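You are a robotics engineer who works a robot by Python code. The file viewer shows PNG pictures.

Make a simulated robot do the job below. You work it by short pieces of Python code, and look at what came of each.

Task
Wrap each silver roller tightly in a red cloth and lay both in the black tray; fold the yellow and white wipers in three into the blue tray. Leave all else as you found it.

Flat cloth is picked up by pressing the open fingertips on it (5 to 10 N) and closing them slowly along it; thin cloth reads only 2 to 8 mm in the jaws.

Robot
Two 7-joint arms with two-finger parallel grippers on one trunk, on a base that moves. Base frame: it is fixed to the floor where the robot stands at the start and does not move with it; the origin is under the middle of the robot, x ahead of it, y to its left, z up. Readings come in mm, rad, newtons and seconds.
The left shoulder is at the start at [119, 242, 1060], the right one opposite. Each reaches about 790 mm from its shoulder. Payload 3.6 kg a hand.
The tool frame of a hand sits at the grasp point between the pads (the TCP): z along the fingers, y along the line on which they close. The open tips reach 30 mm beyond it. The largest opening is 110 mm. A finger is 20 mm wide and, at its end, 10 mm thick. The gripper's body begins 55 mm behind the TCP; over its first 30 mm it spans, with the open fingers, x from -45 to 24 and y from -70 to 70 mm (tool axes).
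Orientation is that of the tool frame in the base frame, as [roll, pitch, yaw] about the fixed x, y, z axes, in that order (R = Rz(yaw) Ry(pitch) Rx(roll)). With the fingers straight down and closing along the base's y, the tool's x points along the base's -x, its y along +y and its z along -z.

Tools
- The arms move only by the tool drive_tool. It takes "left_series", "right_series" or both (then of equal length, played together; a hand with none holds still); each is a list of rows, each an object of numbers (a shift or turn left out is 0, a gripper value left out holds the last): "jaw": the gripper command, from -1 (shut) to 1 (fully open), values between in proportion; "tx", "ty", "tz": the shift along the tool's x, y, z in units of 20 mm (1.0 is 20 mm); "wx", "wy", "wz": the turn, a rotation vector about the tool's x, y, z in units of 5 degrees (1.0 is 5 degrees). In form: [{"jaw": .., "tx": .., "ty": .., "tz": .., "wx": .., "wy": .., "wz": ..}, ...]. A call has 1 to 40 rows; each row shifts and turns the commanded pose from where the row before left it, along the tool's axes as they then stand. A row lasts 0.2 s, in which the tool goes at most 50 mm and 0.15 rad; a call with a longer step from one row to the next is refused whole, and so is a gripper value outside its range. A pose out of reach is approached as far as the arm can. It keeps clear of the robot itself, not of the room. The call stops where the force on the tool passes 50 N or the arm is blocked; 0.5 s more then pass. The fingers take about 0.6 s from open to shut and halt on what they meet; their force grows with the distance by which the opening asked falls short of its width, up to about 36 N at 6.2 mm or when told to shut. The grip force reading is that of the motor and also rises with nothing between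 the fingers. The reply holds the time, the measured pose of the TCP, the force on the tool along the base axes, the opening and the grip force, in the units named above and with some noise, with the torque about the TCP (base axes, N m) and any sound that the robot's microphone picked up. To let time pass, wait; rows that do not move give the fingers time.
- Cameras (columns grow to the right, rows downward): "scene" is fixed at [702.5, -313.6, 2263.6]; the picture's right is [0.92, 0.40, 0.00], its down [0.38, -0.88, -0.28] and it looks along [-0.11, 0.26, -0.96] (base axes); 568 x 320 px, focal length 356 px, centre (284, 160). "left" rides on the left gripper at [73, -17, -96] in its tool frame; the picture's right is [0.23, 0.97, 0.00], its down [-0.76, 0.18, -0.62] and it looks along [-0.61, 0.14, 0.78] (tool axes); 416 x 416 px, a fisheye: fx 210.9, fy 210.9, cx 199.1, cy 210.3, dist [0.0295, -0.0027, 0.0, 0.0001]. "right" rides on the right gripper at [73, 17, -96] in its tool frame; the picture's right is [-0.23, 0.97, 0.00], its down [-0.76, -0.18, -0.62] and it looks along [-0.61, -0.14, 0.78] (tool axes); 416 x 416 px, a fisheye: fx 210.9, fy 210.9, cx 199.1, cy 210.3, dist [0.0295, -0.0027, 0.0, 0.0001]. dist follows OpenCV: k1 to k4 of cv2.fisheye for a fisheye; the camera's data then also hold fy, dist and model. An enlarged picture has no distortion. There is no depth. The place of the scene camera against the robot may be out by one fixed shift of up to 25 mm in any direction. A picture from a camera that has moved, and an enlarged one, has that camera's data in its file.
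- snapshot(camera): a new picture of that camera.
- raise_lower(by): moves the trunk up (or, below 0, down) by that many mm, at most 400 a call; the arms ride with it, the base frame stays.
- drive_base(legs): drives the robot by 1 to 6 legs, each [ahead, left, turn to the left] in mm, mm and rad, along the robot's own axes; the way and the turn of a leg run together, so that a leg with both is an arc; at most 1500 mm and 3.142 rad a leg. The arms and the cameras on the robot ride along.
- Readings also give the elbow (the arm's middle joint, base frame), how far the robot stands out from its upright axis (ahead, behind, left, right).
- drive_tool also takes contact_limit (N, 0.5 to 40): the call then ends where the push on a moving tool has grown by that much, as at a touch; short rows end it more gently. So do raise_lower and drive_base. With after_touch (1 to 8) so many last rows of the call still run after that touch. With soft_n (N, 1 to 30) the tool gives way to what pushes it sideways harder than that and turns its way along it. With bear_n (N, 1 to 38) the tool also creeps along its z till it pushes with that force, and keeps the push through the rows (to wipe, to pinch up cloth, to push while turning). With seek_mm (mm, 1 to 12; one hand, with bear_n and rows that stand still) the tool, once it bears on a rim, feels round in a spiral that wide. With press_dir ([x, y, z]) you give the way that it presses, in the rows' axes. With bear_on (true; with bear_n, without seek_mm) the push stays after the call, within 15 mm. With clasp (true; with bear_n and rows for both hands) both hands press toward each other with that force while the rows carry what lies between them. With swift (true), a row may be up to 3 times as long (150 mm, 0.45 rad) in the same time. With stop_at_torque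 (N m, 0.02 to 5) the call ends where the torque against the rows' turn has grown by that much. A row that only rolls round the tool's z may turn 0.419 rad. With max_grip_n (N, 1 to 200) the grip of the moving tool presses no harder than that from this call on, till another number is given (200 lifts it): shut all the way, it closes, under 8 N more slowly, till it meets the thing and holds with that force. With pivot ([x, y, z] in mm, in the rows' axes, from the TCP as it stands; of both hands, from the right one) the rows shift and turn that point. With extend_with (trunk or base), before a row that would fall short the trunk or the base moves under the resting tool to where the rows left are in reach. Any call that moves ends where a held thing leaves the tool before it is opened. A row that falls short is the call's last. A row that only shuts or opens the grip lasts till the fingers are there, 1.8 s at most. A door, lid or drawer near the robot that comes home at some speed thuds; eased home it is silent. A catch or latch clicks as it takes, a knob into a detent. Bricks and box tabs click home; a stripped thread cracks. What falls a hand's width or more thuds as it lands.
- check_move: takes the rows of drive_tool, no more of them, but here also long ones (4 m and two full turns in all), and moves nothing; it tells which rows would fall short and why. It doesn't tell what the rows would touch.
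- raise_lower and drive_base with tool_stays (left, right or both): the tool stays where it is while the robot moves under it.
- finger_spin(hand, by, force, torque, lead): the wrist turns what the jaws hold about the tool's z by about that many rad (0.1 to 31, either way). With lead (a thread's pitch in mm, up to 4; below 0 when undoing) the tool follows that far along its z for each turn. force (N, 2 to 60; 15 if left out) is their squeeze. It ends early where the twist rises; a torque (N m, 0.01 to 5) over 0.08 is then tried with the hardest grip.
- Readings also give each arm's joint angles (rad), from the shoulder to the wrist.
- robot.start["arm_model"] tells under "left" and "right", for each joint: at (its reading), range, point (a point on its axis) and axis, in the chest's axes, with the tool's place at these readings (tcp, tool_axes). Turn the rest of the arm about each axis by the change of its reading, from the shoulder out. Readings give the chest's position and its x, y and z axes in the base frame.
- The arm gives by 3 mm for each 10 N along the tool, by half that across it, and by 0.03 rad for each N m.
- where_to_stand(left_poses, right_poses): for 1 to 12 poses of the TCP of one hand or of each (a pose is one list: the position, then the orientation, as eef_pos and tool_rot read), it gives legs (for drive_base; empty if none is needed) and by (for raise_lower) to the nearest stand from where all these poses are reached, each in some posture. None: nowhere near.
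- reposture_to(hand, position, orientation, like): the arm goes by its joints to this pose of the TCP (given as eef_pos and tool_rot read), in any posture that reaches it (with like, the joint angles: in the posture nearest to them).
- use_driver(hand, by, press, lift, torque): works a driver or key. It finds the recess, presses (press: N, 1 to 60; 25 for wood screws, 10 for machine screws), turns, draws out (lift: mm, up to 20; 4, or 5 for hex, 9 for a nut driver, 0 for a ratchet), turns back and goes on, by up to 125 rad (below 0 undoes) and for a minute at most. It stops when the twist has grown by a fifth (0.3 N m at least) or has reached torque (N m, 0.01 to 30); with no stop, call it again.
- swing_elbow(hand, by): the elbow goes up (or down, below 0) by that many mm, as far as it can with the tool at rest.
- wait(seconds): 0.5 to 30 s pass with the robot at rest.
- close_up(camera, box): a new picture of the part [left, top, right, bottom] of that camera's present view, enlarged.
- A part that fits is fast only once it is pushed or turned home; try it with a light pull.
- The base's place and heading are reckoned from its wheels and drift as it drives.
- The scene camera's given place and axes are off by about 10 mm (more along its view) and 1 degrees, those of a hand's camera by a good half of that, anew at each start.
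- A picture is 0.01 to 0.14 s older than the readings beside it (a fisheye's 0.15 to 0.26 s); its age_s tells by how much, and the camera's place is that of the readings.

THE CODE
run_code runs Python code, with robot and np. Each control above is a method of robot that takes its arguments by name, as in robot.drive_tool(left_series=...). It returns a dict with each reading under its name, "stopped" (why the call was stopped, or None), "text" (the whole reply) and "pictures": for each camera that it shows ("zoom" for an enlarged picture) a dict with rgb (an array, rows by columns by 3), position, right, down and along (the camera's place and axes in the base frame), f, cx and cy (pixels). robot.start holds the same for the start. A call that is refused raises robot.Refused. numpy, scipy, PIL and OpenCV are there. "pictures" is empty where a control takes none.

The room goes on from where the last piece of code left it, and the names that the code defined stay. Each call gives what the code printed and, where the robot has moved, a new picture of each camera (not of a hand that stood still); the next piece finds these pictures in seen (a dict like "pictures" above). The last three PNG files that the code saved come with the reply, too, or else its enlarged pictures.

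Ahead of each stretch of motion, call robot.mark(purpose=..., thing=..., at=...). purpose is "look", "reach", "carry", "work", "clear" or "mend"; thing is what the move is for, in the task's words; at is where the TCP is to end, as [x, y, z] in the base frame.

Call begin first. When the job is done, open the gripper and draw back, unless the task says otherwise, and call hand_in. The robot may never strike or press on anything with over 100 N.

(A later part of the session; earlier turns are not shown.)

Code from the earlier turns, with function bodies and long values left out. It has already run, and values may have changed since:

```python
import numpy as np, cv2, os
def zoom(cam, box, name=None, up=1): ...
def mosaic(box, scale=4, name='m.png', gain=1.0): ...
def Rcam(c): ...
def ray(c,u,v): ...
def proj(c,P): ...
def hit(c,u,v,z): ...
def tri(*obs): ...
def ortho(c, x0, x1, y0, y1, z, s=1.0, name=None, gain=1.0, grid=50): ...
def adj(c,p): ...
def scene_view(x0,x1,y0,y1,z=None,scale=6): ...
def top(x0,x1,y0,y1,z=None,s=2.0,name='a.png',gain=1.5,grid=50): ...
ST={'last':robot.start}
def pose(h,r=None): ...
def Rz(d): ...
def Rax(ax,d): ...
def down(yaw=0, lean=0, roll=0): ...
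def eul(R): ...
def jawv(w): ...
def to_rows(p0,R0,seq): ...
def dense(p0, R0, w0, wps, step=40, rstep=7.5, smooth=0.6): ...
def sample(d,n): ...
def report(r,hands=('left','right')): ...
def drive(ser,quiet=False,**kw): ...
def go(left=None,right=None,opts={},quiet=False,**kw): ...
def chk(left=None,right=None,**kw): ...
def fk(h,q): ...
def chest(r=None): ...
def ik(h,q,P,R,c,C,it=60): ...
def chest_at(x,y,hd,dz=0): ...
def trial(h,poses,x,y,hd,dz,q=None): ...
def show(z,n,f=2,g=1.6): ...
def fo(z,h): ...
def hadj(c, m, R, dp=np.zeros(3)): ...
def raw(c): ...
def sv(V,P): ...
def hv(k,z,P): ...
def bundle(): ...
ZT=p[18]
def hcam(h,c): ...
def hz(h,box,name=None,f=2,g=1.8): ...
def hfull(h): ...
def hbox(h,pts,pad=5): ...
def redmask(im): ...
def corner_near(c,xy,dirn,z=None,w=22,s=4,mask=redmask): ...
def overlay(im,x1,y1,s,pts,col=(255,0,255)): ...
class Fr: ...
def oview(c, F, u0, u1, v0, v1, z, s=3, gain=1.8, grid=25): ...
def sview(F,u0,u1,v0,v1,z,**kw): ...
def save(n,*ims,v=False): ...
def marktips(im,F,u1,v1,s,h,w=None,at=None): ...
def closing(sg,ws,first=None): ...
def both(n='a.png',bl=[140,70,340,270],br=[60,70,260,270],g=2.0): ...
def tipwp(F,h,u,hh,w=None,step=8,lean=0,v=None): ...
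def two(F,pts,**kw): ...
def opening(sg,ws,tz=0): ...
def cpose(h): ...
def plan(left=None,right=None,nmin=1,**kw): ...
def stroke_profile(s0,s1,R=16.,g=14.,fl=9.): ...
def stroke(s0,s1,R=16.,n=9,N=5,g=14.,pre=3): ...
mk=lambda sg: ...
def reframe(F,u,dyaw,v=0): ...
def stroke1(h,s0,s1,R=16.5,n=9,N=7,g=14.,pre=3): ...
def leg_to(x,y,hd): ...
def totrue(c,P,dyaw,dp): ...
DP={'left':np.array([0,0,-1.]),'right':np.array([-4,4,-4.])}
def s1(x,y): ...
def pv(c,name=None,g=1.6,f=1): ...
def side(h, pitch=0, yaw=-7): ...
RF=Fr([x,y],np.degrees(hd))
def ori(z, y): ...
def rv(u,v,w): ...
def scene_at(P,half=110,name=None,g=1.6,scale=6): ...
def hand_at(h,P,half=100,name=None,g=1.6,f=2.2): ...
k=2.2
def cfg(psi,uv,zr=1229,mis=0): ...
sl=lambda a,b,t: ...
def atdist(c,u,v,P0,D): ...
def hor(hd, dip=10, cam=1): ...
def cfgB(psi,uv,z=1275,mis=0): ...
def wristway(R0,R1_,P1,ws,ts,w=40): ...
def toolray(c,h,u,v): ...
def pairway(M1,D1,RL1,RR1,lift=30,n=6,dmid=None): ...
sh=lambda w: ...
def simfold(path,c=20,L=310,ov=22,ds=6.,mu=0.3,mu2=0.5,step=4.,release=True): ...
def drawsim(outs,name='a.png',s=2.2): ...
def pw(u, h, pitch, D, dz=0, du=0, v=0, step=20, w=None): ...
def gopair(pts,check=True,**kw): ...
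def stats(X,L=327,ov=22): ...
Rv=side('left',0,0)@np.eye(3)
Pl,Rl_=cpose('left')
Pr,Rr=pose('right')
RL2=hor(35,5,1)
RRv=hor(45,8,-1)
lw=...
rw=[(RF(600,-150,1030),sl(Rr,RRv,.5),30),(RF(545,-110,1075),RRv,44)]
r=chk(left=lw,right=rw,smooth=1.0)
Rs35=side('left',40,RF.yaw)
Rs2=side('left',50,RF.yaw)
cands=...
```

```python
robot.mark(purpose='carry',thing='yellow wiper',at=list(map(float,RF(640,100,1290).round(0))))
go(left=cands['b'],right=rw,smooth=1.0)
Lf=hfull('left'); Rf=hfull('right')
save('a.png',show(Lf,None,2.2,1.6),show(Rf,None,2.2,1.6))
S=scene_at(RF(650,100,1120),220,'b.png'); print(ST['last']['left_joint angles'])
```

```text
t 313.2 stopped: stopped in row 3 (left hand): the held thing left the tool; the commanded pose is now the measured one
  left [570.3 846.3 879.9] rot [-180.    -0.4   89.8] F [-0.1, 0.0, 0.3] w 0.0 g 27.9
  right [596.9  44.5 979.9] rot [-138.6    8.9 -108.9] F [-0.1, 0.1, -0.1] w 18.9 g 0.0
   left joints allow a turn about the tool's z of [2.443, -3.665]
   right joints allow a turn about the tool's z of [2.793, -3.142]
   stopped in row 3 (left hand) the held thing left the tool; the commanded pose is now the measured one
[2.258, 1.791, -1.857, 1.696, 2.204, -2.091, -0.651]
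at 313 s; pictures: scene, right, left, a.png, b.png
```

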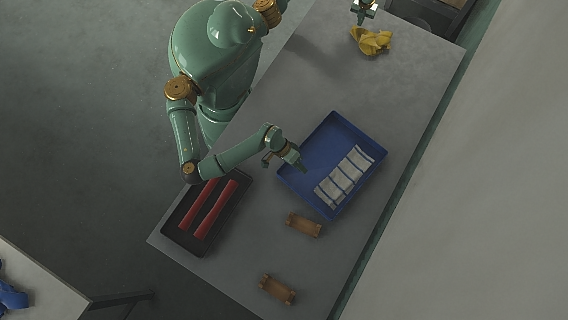

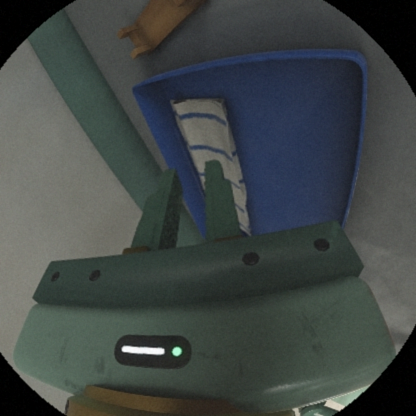

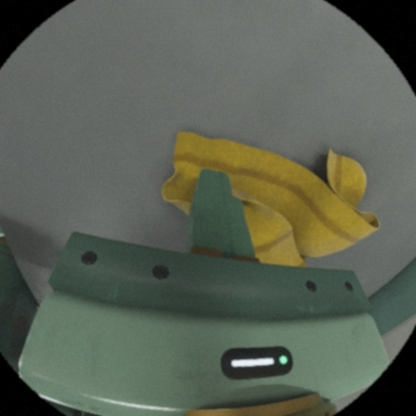

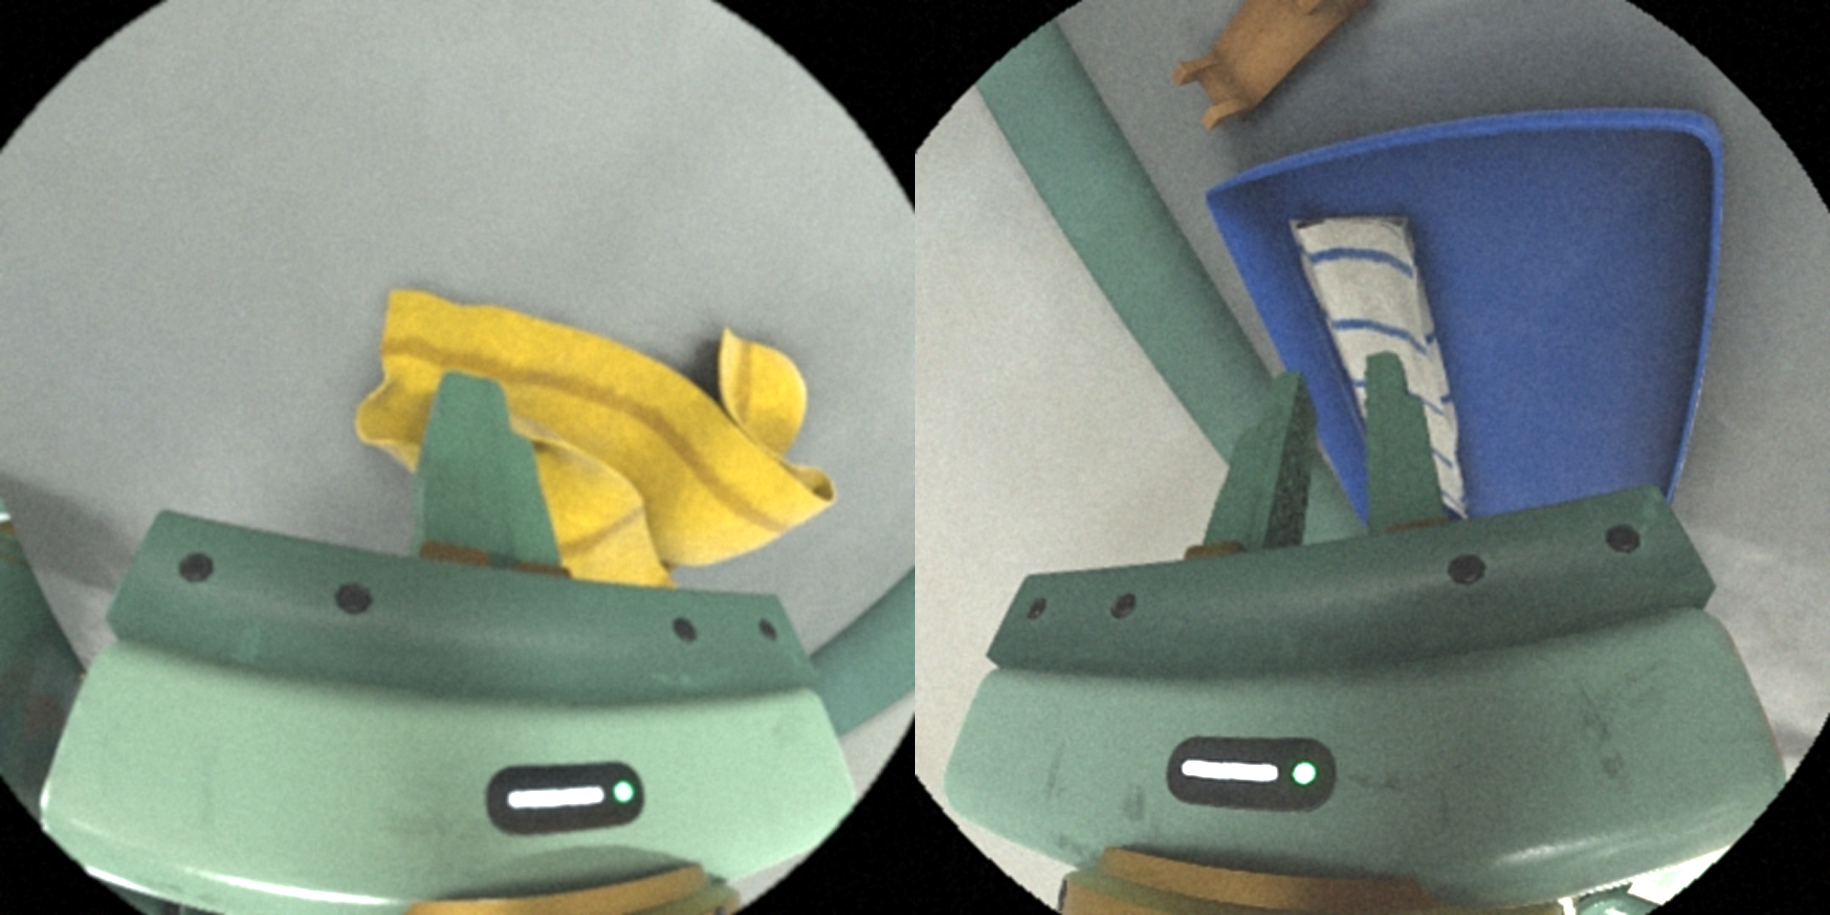

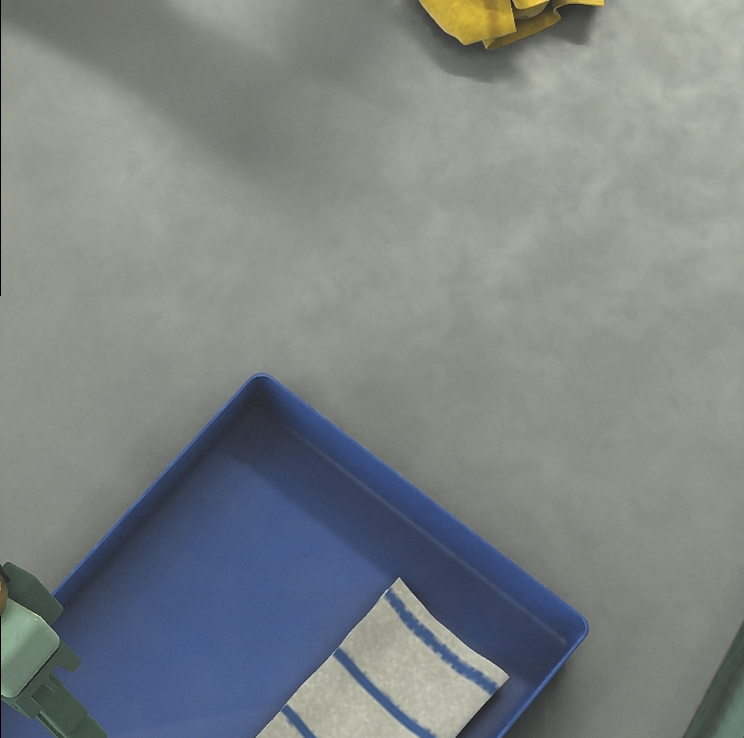

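```python
z=hz('left',[140,90,320,270],'a.png',2.2,1.4)
F0=Fr([0,0],0)
im=oview(z,F0,500,640,790,930,ZT+2,6,1.4,grid=10); save('b.png',im)
SY=scene_at([600,830,820],110,'c.png')
```

```text
at 313 s; pictures: a.png, b.png, c.png
```

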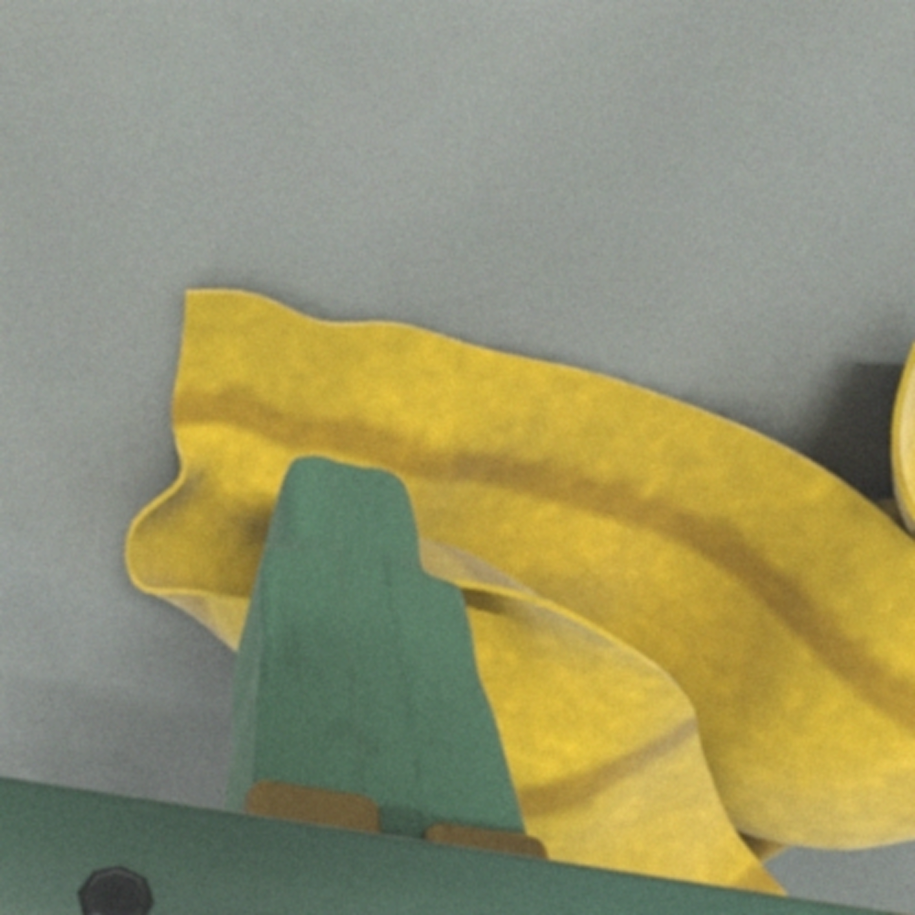

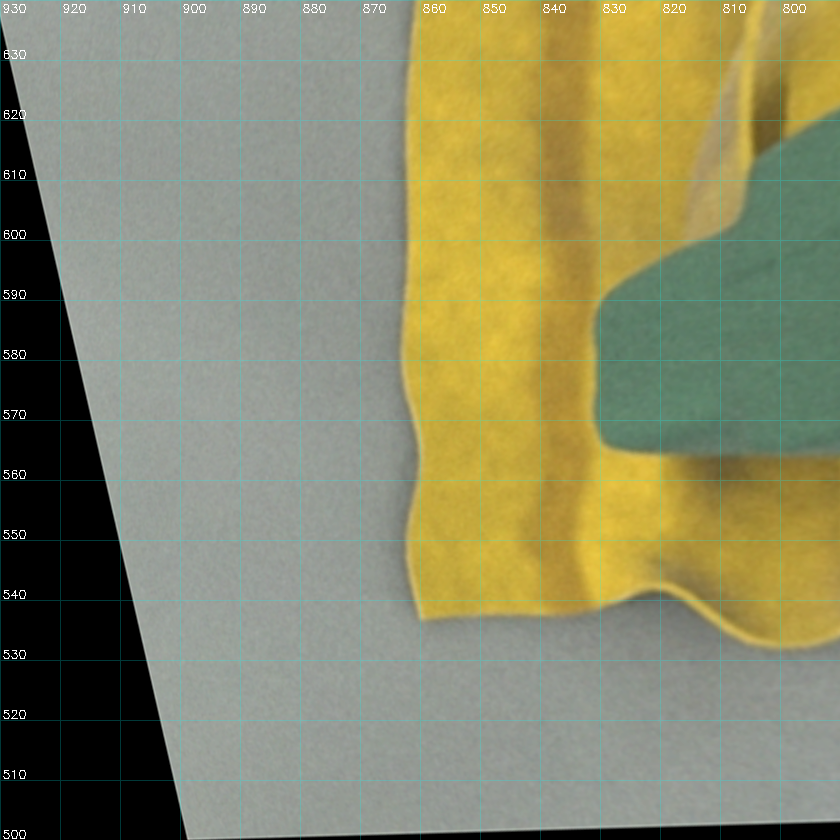

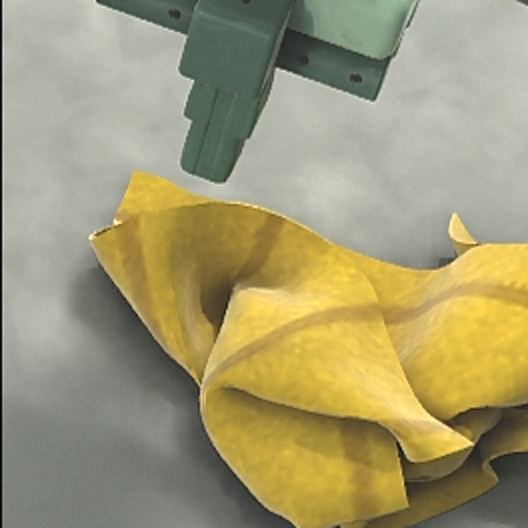

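```python
robot.mark(purpose='mend',thing='yellow wiper',at=[567,849,831])
go(left=[(np.array([567,851,865.]),Rv,42,7),(np.array([567,849.5,833.]),Rv,42,12)],quiet=True)
print(pose('left')[0],ST['last']['left_gripper_width'],ST['last']['left_ft_force'])
r=drive({'left_series':[dict()]+closing(1,[42,37,32,27,22,17,12])+[dict()]},bear_n=7)
z=hz('left',[130,90,290,250],'a.png',2.2,1.4)
```

```text
[566.5 850.  833. ] 42.2 [0.0, -0.1, 0.6]
t 317.2 stopped: None
  left [585.  849.4 831.7] rot [179.9  -0.2  90. ] F [-1.6, -0.1, 6.9] w 3.1 g 8.4
   left_mean force [-1.39, 0.0, 6.9]
   right_mean force [-0.13, 0.17, -0.21]
   left joints allow a turn about the tool's z of [2.269, -3.84]
at 317 s; pictures: scene, left, a.png
```

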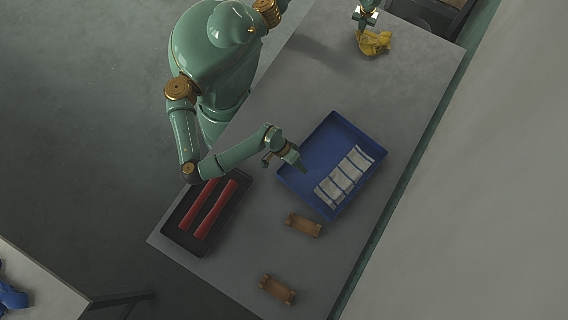

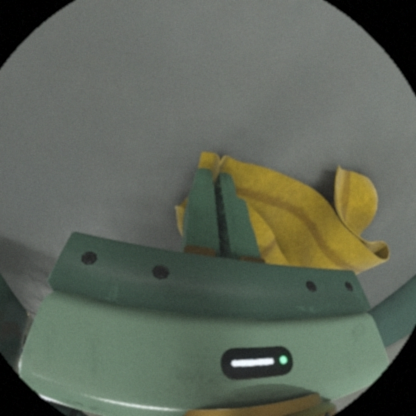

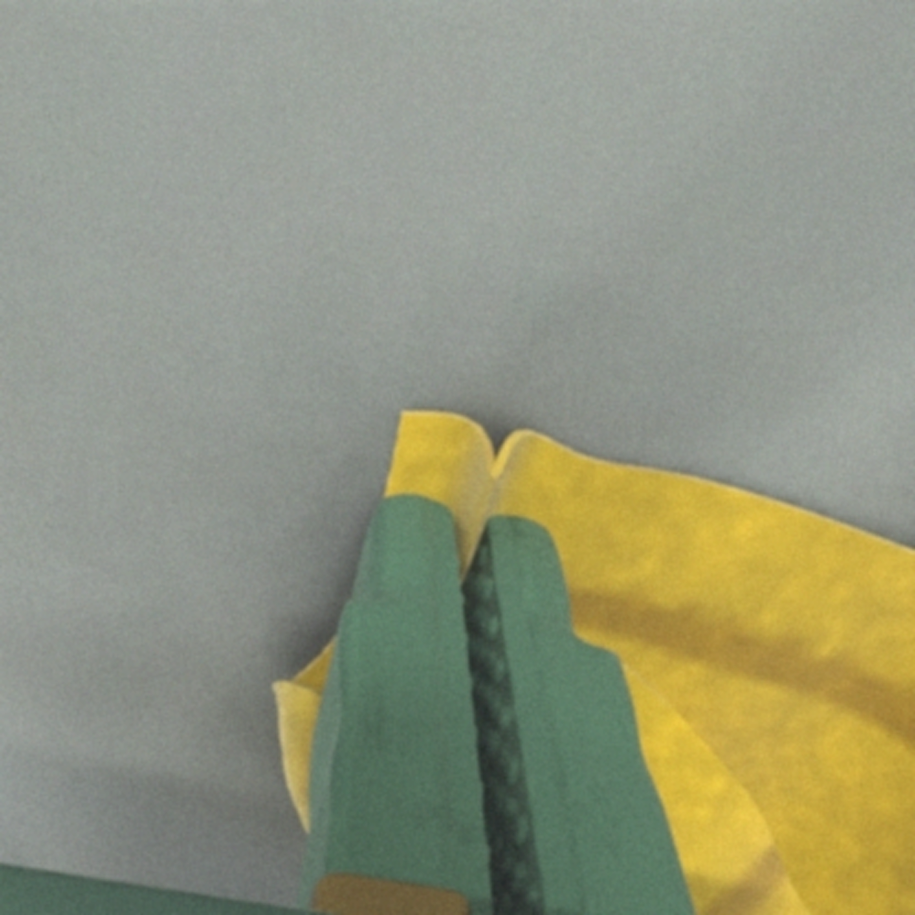

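```python
r=drive({'left_series':[dict(jaw=-1),dict()]})
```

```text
t 317.7 stopped: None
  left [585.  849.4 831.7] rot [179.9  -0.2  90. ] F [-1.4, 0.0, 6.9] w 3.1 g 8.8
   left_mean force [-1.38, -0.05, 6.9]
   right_mean force [-0.15, 0.14, -0.21]
   left joints allow a turn about the tool's z of [2.269, -3.84]
at 318 s; pictures: scene
```

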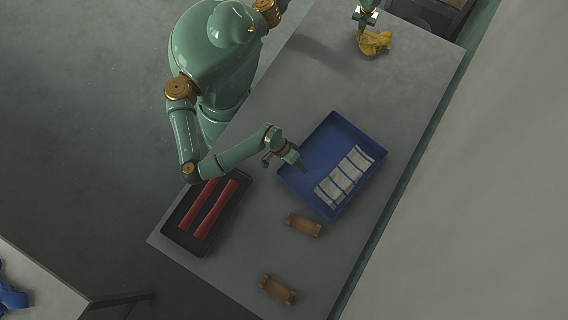

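```python
robot.mark(purpose='carry',thing='yellow wiper',at=list(map(float,RF(640,100,1290).round(0))))
r=drive({'left_series':[dict(tz=-.08),dict(tz=-.08),dict(tz=-.15),dict(tz=-.25),dict(tz=-.3)]})
z=hz('left',[130,90,290,250],'a.png',2.2,1.4)
```

```text
t 319.1 stopped: None
  left [585.4 850.  846.6] rot [179.8  -0.2  90.1] F [0.1, -0.1, 0.2] w 3.1 g 8.3
   left joints allow a turn about the tool's z of [2.269, -3.84]
at 319 s; pictures: scene, left, a.png
```

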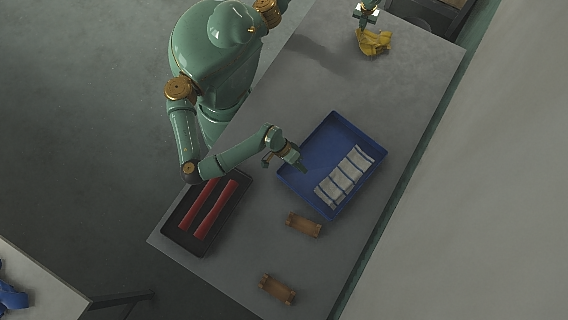

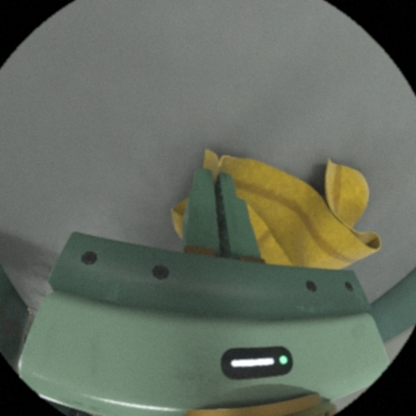

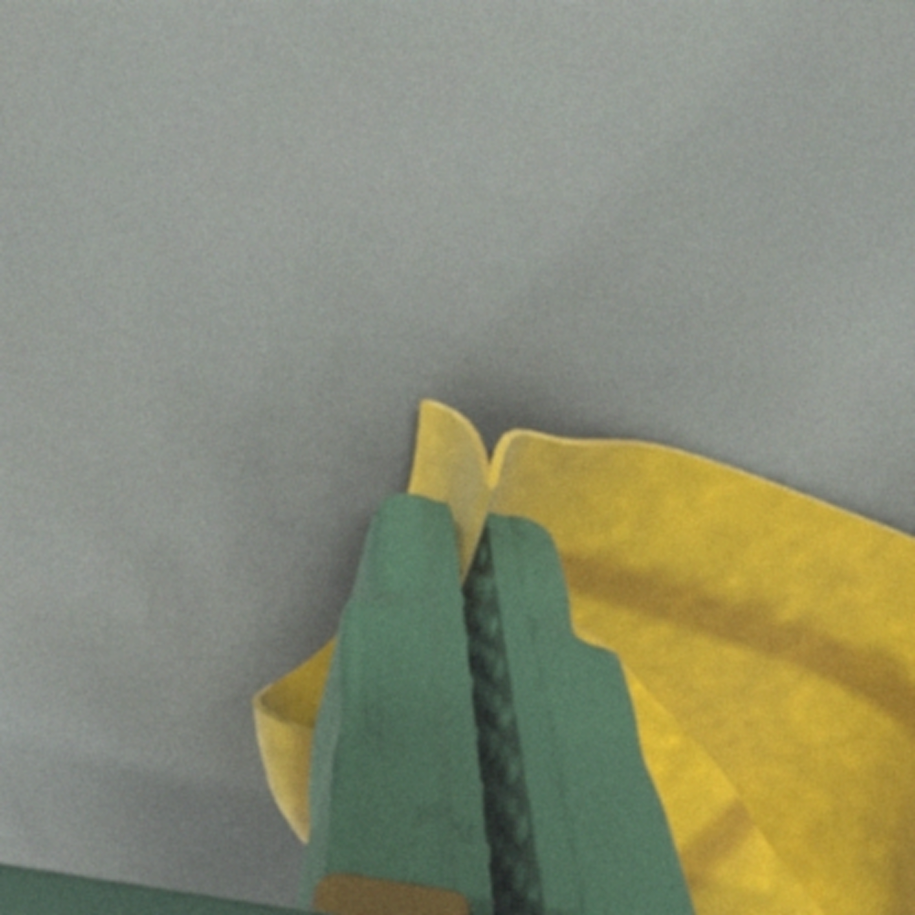

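```python
Pl,Rl_=pose('left'); Pr,Rr=pose('right')
lw=[(np.array([585,845,920.]),Rl_,None,18),(np.array([580,760,1090.]),Rs35,None,30),(RF(560,330,1270),sl(Rs2,hor(10,5,1),.4),None,32),(RF(640,100,1290),hor(25,5,1),None,28)]
rw=[(RF(590,-145,1040),sl(Rr,RRv,.5),30),(RF(545,-110,1075),RRv,44)]
r=chk(left=lw,right=rw,smooth=1.0)
if 'every row' in r['text']:
    go(left=lw,right=rw,smooth=1.0)
    Lf=hfull('left'); Rf=hfull('right')
    save('a.png',show(Lf,None,2.2,1.6),show(Rf,None,2.2,1.6))
    S=scene_at(RF(650,100,1120),220,'b.png'); print(ST['last']['left_joint angles'])
```

```text
29 rows: every row is in reach
t 326.1 stopped: None
  left [ 683.   281.9 1291.4] rot [-179.8  -84.7    7.8] F [-0.8, -1.2, 0.3] w 2.9 g 7.6
  right [ 528.4  106.9 1074.1] rot [ 178.5   82.1 -153.3] F [0.2, 0.3, 0.4] w 42.8 g 0.0
   left joints allow a turn about the tool's z of [1.92, -5.061]
   right joints allow a turn about the tool's z of [2.269, -5.585]
[2.527, 0.229, -1.651, 1.482, 1.457, -2.126, -0.96]
at 328 s; pictures: scene, right, left, a.png, b.png
```

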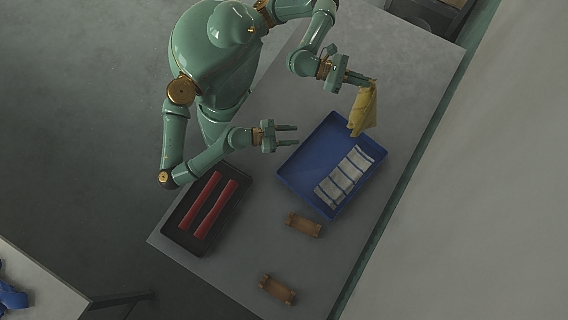

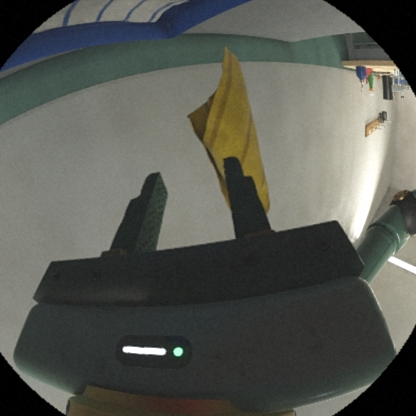

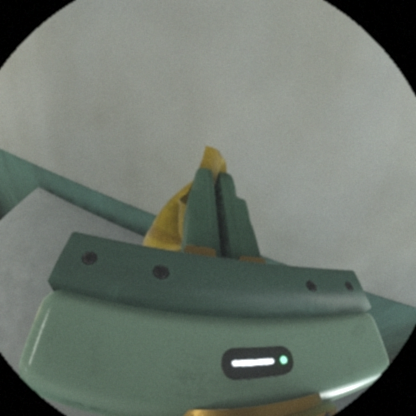

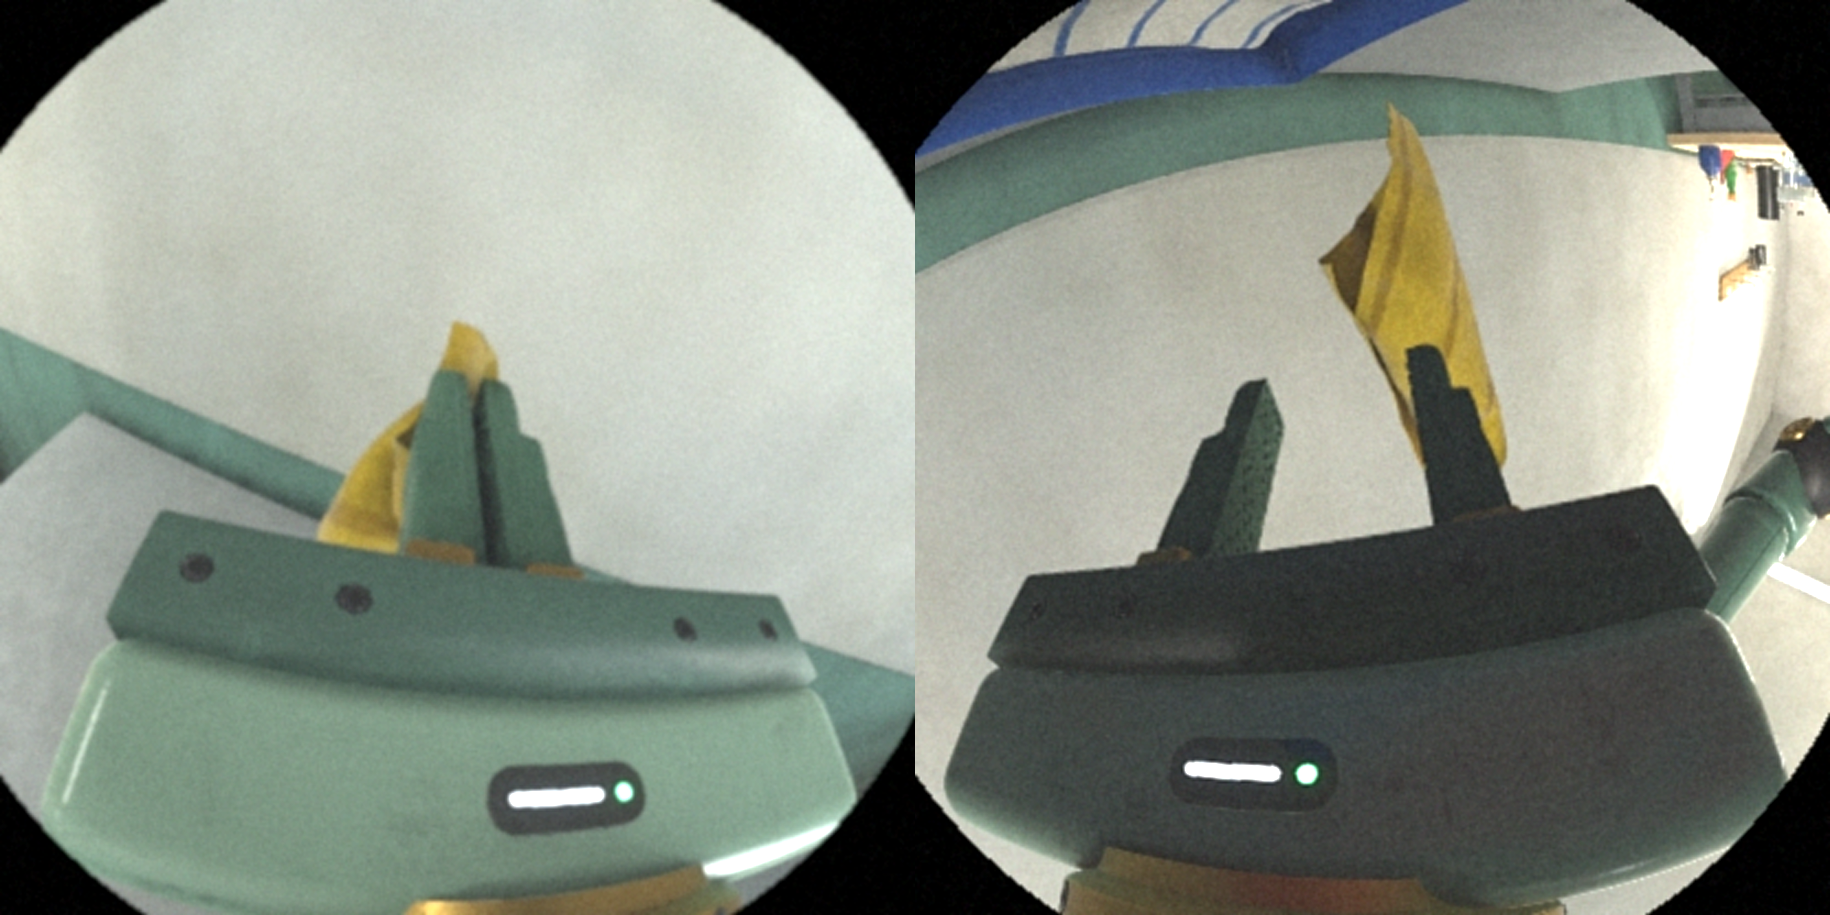

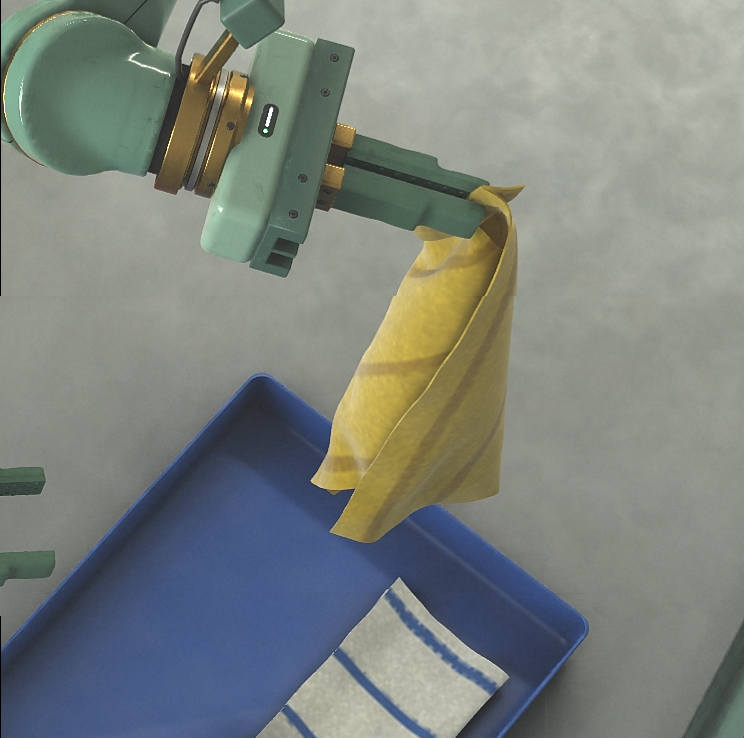

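```python
Pl,Rl_=pose('left'); Pr,Rr=pose('right')
R1=hz('right',[130,30,330,230],'a.png',2.2,1.5); R1t=totrue(R1,Pr,2,DP['right'])
S1=scene_at(RF(650,90,1130),125,'b.png',g=1.7)
L1=hz('left',[120,120,280,280],'c.png',2.2,1.5)
print(S1['rgb'].shape)
```

```text
(432, 432, 3)
at 330 s; pictures: a.png, b.png, c.png
```

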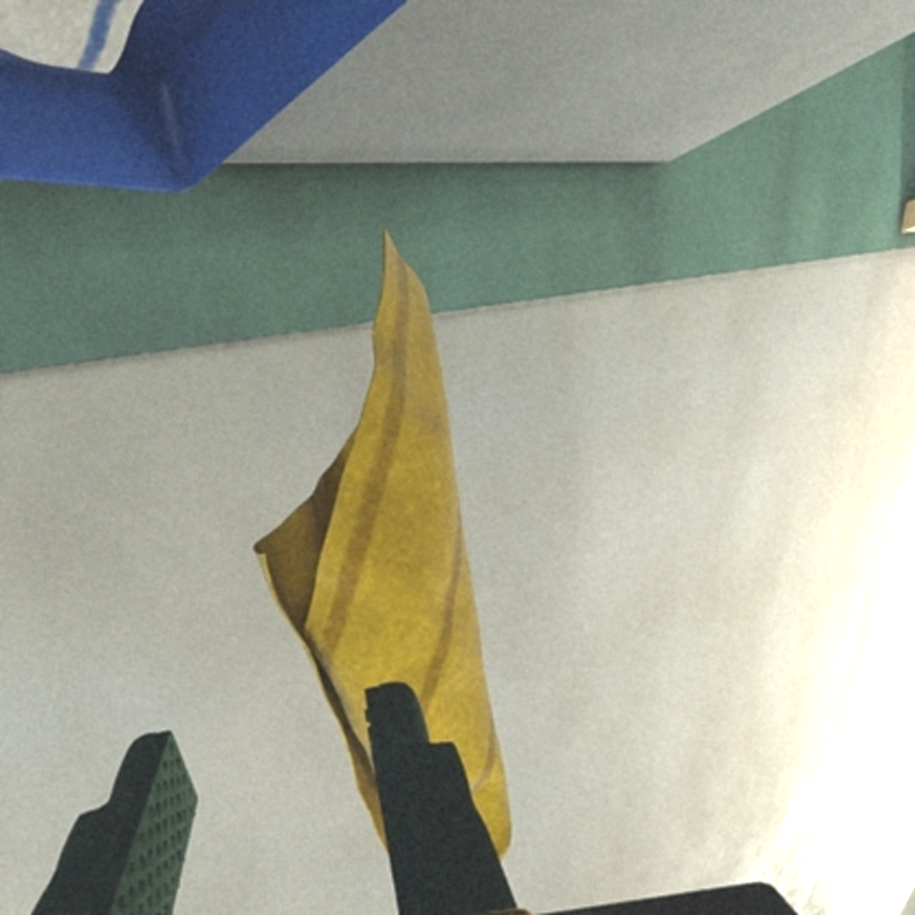

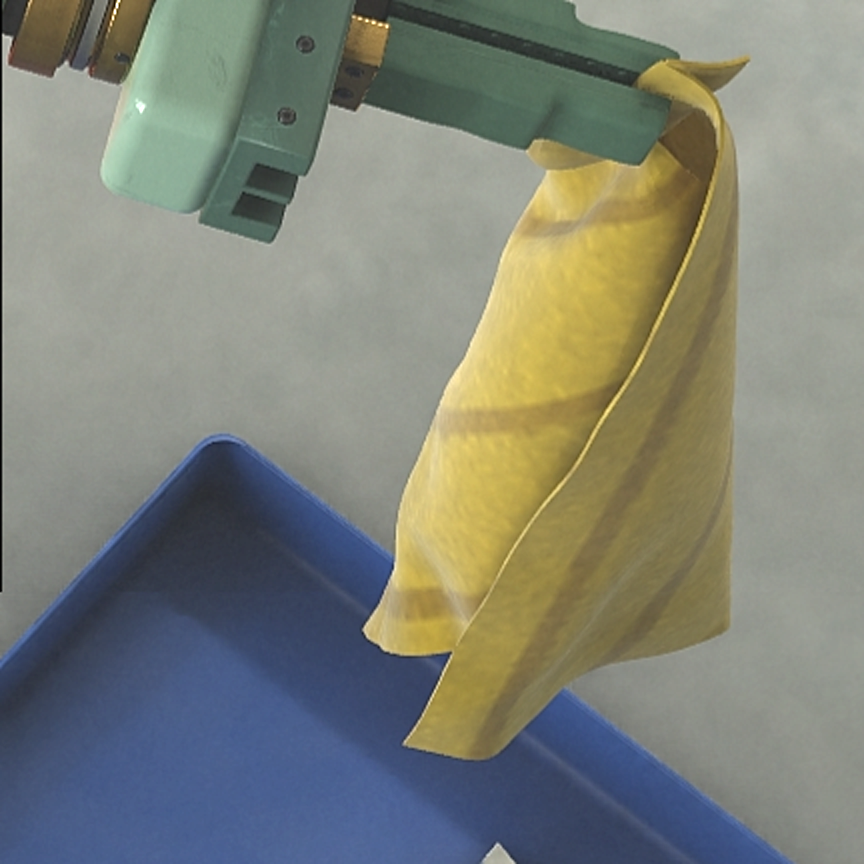

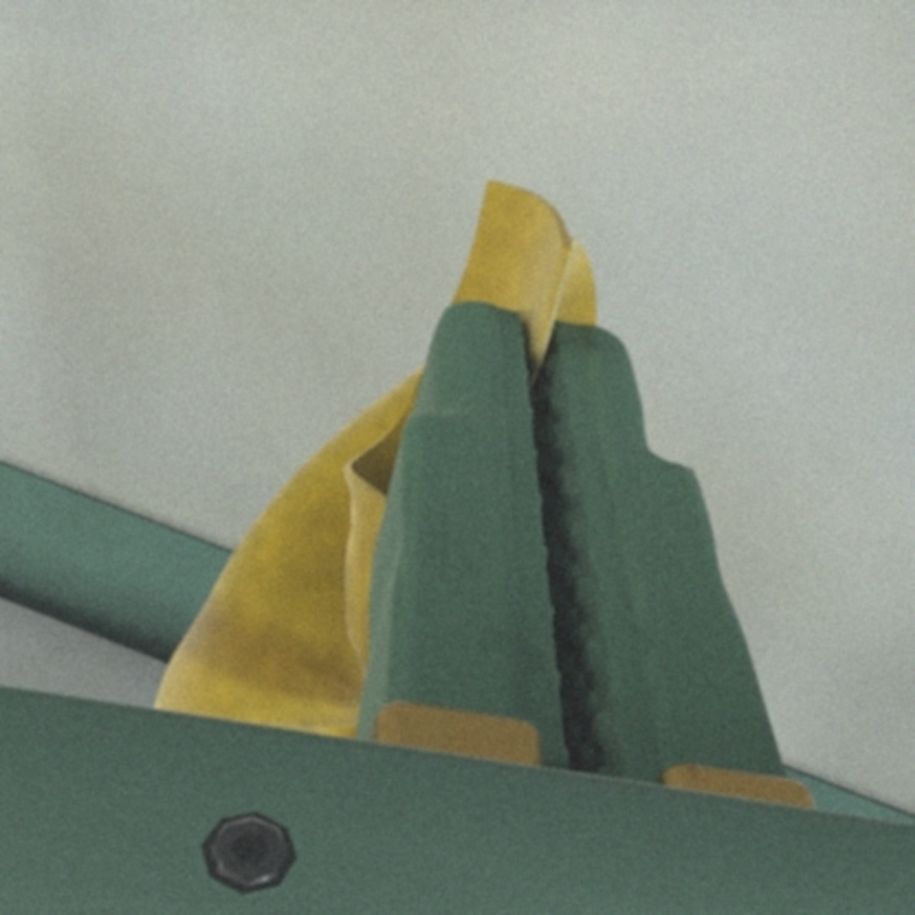

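```python
Ch=Pl+Rl_@np.array([0,0,30.]); print('tips',RF.inv(Ch).round(0),'cams',RF.inv(R1t['position']).round(0),RF.inv(S1['position']).round(0))
for sp in [(403,744),(363,630),(728,630),(490,758),(400,655)]:
    for rp in [(263,556),(255,548),(310,628),(386,230),(315,490),(360,420)]:
        P,e=tri((S1,sp[0]/2,sp[1]/2),(R1t,rp[0]/k,rp[1]/k))
        if e[0]<6: print(sp,rp,RF.inv(P).round(0),e,np.linalg.norm(P-Ch).round(0))
R2=hz('right',[170,80,260,170],'a.png',2.2,1.9)
S2=scene_at(RF(620,70,1040),70,'b.png',g=1.9)
```

```text
tips [ 669.  114. 1289.] cams [ 451. -171. 1015.] [ 824. -465. 2251.]
(403, 744) (263, 556) [ 696.   44. 1043.] [2.9, 2.9] 257.0
(403, 744) (255, 548) [ 696.   44. 1039.] [4.9, 4.9] 260.0
(363, 630) (386, 230) [651. 109. 941.] [4.4, 4.4] 348.0
(363, 630) (360, 420) [ 658.   84. 1001.] [3.4, 3.4] 289.0
(728, 630) (310, 628) [ 750.  114. 1096.] [1.4, 1.4] 209.0
(728, 630) (386, 230) [734. 211. 910.] [3.3, 3.3] 396.0
(728, 630) (315, 490) [ 748.  146. 1025.] [5.9, 5.9] 277.0
(728, 630) (360, 420) [739. 170. 993.] [4.2, 4.2] 309.0
(490, 758) (263, 556) [ 717.   60. 1044.] [0.4, 0.4] 255.0
(490, 758) (255, 548) [ 718.   59. 1040.] [2.6, 2.6] 259.0
(400, 655) (310, 628) [ 681.   51. 1079.] [2.9, 2.9] 220.0
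(400, 655) (386, 230) [662. 116. 937.] [0.5, 0.5] 352.0
(400, 655) (360, 420) [669.  89. 999.] [1.3, 1.3] 291.0
at 330 s; pictures: a.png, b.png
```

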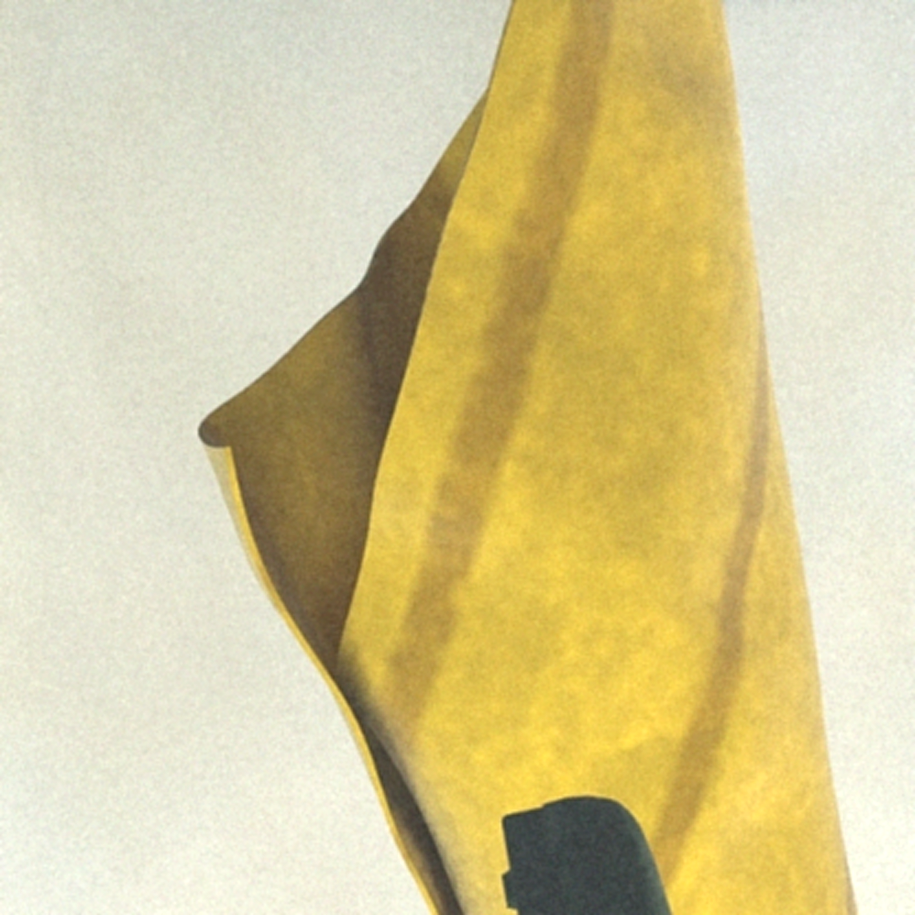

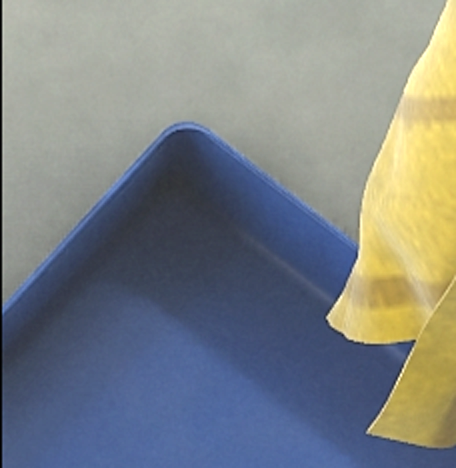

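```python
E0=RF(696,44,1042)
av=rv(np.cos(np.radians(36)),np.sin(np.radians(36)),0); bv=rv(-.12,.18,.97); bv-=av*(av@bv); bv/=np.linalg.norm(bv)
def cfgE(uvz,phi,psi=0):
    Pn=RF(*uvz); Rm=Rz(psi); En=Pn+Rm@(E0-Pl); a,b=Rm@av,Rm@bv; c_,s_=np.cos(np.radians(phi)),np.sin(np.radians(phi))
    z_=c_*a+s_*b; x_=s_*a-c_*b; Rg=np.c_[x_,np.cross(z_,x_),z_]
    return Pn,Rm@Rl_,En,En-Rg@np.array([-8,0,2.]),Rg
print(ST['last']['right_elbow'],ST['last']['right_joint angles'])
for uvz,phi,psi in [((560,40,1410),58,0),((580,60,1400),50,0),((560,60,1410),65,0)]:
    Pn,Rn,En,G,Rg=cfgE(uvz,phi,psi); print(uvz,phi,RF.inv(En).round(0),RF.inv(G-260*Rg[:,2]).round(0))
    chk(left=[(Pn,Rn,None)],right=[(G-Rg[:,2]*75,Rg,44)],nmin=12)
    C_=np.array(ST['last']['chest axes']).T; c0=np.array(ST['last']['chest position'])
    q=ST['last']['right_joint angles']
    for t in np.linspace(0,1,6)[1:]:
        q,err,mg,el=ik('right',q,Pr+(G-Rg[:,2]*75-Pr)*t,sl(Rr,Rg,t),c0,C_,20)
    print(np.round(q,2),round(err,1),round(mg,2),RF.inv(el).round(0))
```

```text
[181.0, -185.0, 1002.2] [1.438, 1.007, -0.941, 2.318, 1.004, -0.77, 0.944]
(560, 40, 1410) 58 [ 614.  -17. 1161.] [ 536. -135.  940.]
12 rows: every row is in reach
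[ 0.81  0.07 -0.4   1.67 -0.39  0.62  0.32] 0.0 0.47 [ 302. -250.  806.]
(580, 60, 1400) 50 [ 634.    3. 1151.] [ 529. -129.  950.]
12 rows: every row is in reach
[ 0.83  0.09 -0.45  1.71 -0.4   0.41  0.44] 0.0 0.49 [ 306. -257.  809.]
(560, 60, 1410) 65 [ 614.    3. 1161.] [ 561. -101.  926.]
12 rows: every row is in reach
[ 0.87 -0.03 -0.42  1.48 -0.4   0.86  0.13] 0.0 0.37 [ 316. -219.  818.]
at 330 s; pictures: scene
```

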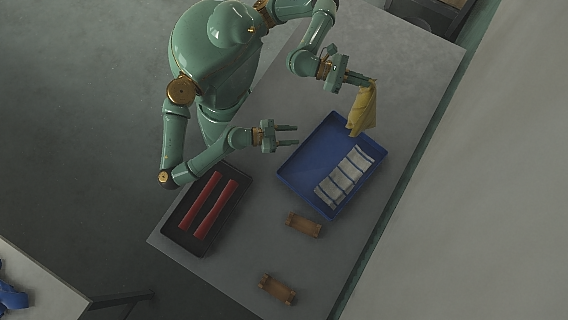

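```python
robot.mark(purpose='reach',thing='yellow wiper',at=list(map(float,(Pr+[0,0,170]).round(0))))
r=report(robot.raise_lower(by=170)); print(RF.inv(r['chest position']),r['chest axes'],RF.inv(r['right_elbow']),r['right_joint angles'])
Pl0=Pl.copy(); Pl,Rl_=pose('left'); Pr,Rr=pose('right'); E0=E0+(Pl-Pl0)
for uvz,phi,psi in [((540,50,1490),58,0),((560,60,1470),58,0),((520,50,1500),62,0)]:
    Pn,Rn,En,G,Rg=cfgE(uvz,phi,psi); print(uvz,phi,RF.inv(En).round(0),RF.inv(G-260*Rg[:,2]).round(0))
    chk(left=[(Pn,Rn,None)],right=[(G-Rg[:,2]*75,Rg,44)],nmin=12)
    C_=np.array(ST['last']['chest axes']).T; c0=np.array(ST['last']['chest position'])
    q=ST['last']['right_joint angles']
    for t in np.linspace(0,1,6)[1:]:
        q,err,mg,el=ik('right',q,Pr+(G-Rg[:,2]*75-Pr)*t,sl(Rr,Rg,t),c0,C_,20)
    print(np.round(q,2),round(err,1),round(mg,2),RF.inv(el).round(0))
```

```text
t 332.6 stopped: None
  left [ 683.6  282.1 1459.9] rot [177.7 -85.   10.4] F [-0.7, -1.5, 0.3] w 2.9 g 7.9
  right [ 529.5  107.2 1242.5] rot [-179.9   82.  -152.2] F [0.5, 0.6, 0.5] w 42.8 g 0.0
[  41.      0.35 1236.5 ] [[0.9508, -0.2905, -0.1075], [0.2922, 0.9563, 0.0002], [0.1027, -0.0316, 0.9942]] [ 264.39 -465.38 1156.  ] [1.227, 0.871, -0.89, 2.086, 1.119, -0.738, 0.686]
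(540, 50, 1490) 58 [ 594.   -7. 1241.] [ 516. -125. 1020.]
12 rows: every row is in reach
[ 0.73  0.13 -0.61  1.27 -0.15  1.03 -0.11] 0.0 0.53 [ 261. -264.  995.]
(560, 60, 1470) 58 [ 614.    3. 1221.] [ 536. -115. 1000.]
12 rows: every row is in reach
[ 0.8   0.08 -0.65  1.07 -0.16  1.17 -0.18] 0.0 0.48 [ 277. -249. 1008.]
(520, 50, 1500) 62 [ 574.   -7. 1251.] [ 511. -117. 1021.]
12 rows: every row is in reach
[ 0.71  0.11 -0.6   1.3  -0.18  1.08 -0.14] 0.0 0.51 [ 257. -258.  991.]
at 333 s; pictures: scene, right, left
```

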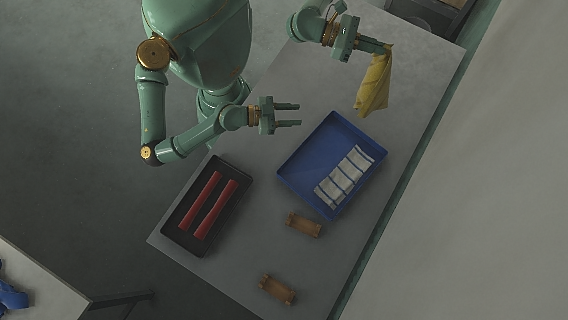

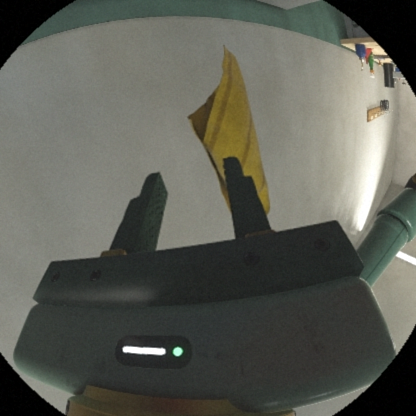

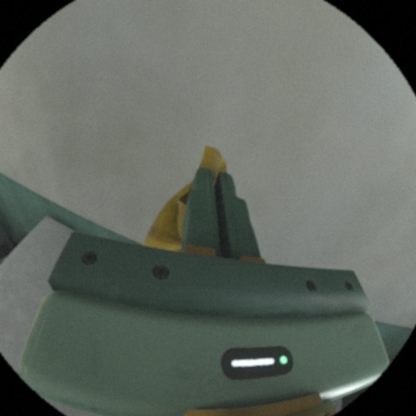

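```python
Pn,Rn,En,G,Rg=cfgE((550,60,1470),58,0)
robot.mark(purpose='reach',thing='yellow wiper',at=list(map(float,G.round(0))))
go(left=[(Pn,Rn,None)],right=[(G-Rg[:,2]*75,Rg,44)],nmin=12)
print(RF.inv(ST['last']['right_elbow']))
Pl,Rl_=pose('left'); Pr,Rr=pose('right')
S2=scene_at(En+[0,20,40],110)
R2=hand_at('right',En,80); R2t=totrue(R2,Pr,2,DP['right'])
show(R2,'a.png',2.2,1.6); show(S2,'b.png',2.2,1.7)
print(proj(R2t,En)*k,proj(S2,En)*k)
```

```text
t 335.9 stopped: None
  left [ 582.1  269.7 1471.8] rot [175.9 -84.6  12.1] F [-0.8, -1.1, 0.2] w 2.9 g 7.7
  right [ 589.8  174.6 1154.7] rot [-14.7  30.8  11.4] F [-0.1, 0.5, -0.1] w 42.8 g 0.0
   left joints allow a turn about the tool's z of [2.094, -4.887]
   right joints allow a turn about the tool's z of [3.84, -3.142]
[ 269.01 -252.55 1000.8 ]
[430.25 517.16] [406.67 608.12]
at 336 s; pictures: scene, right, left, a.png, b.png
```

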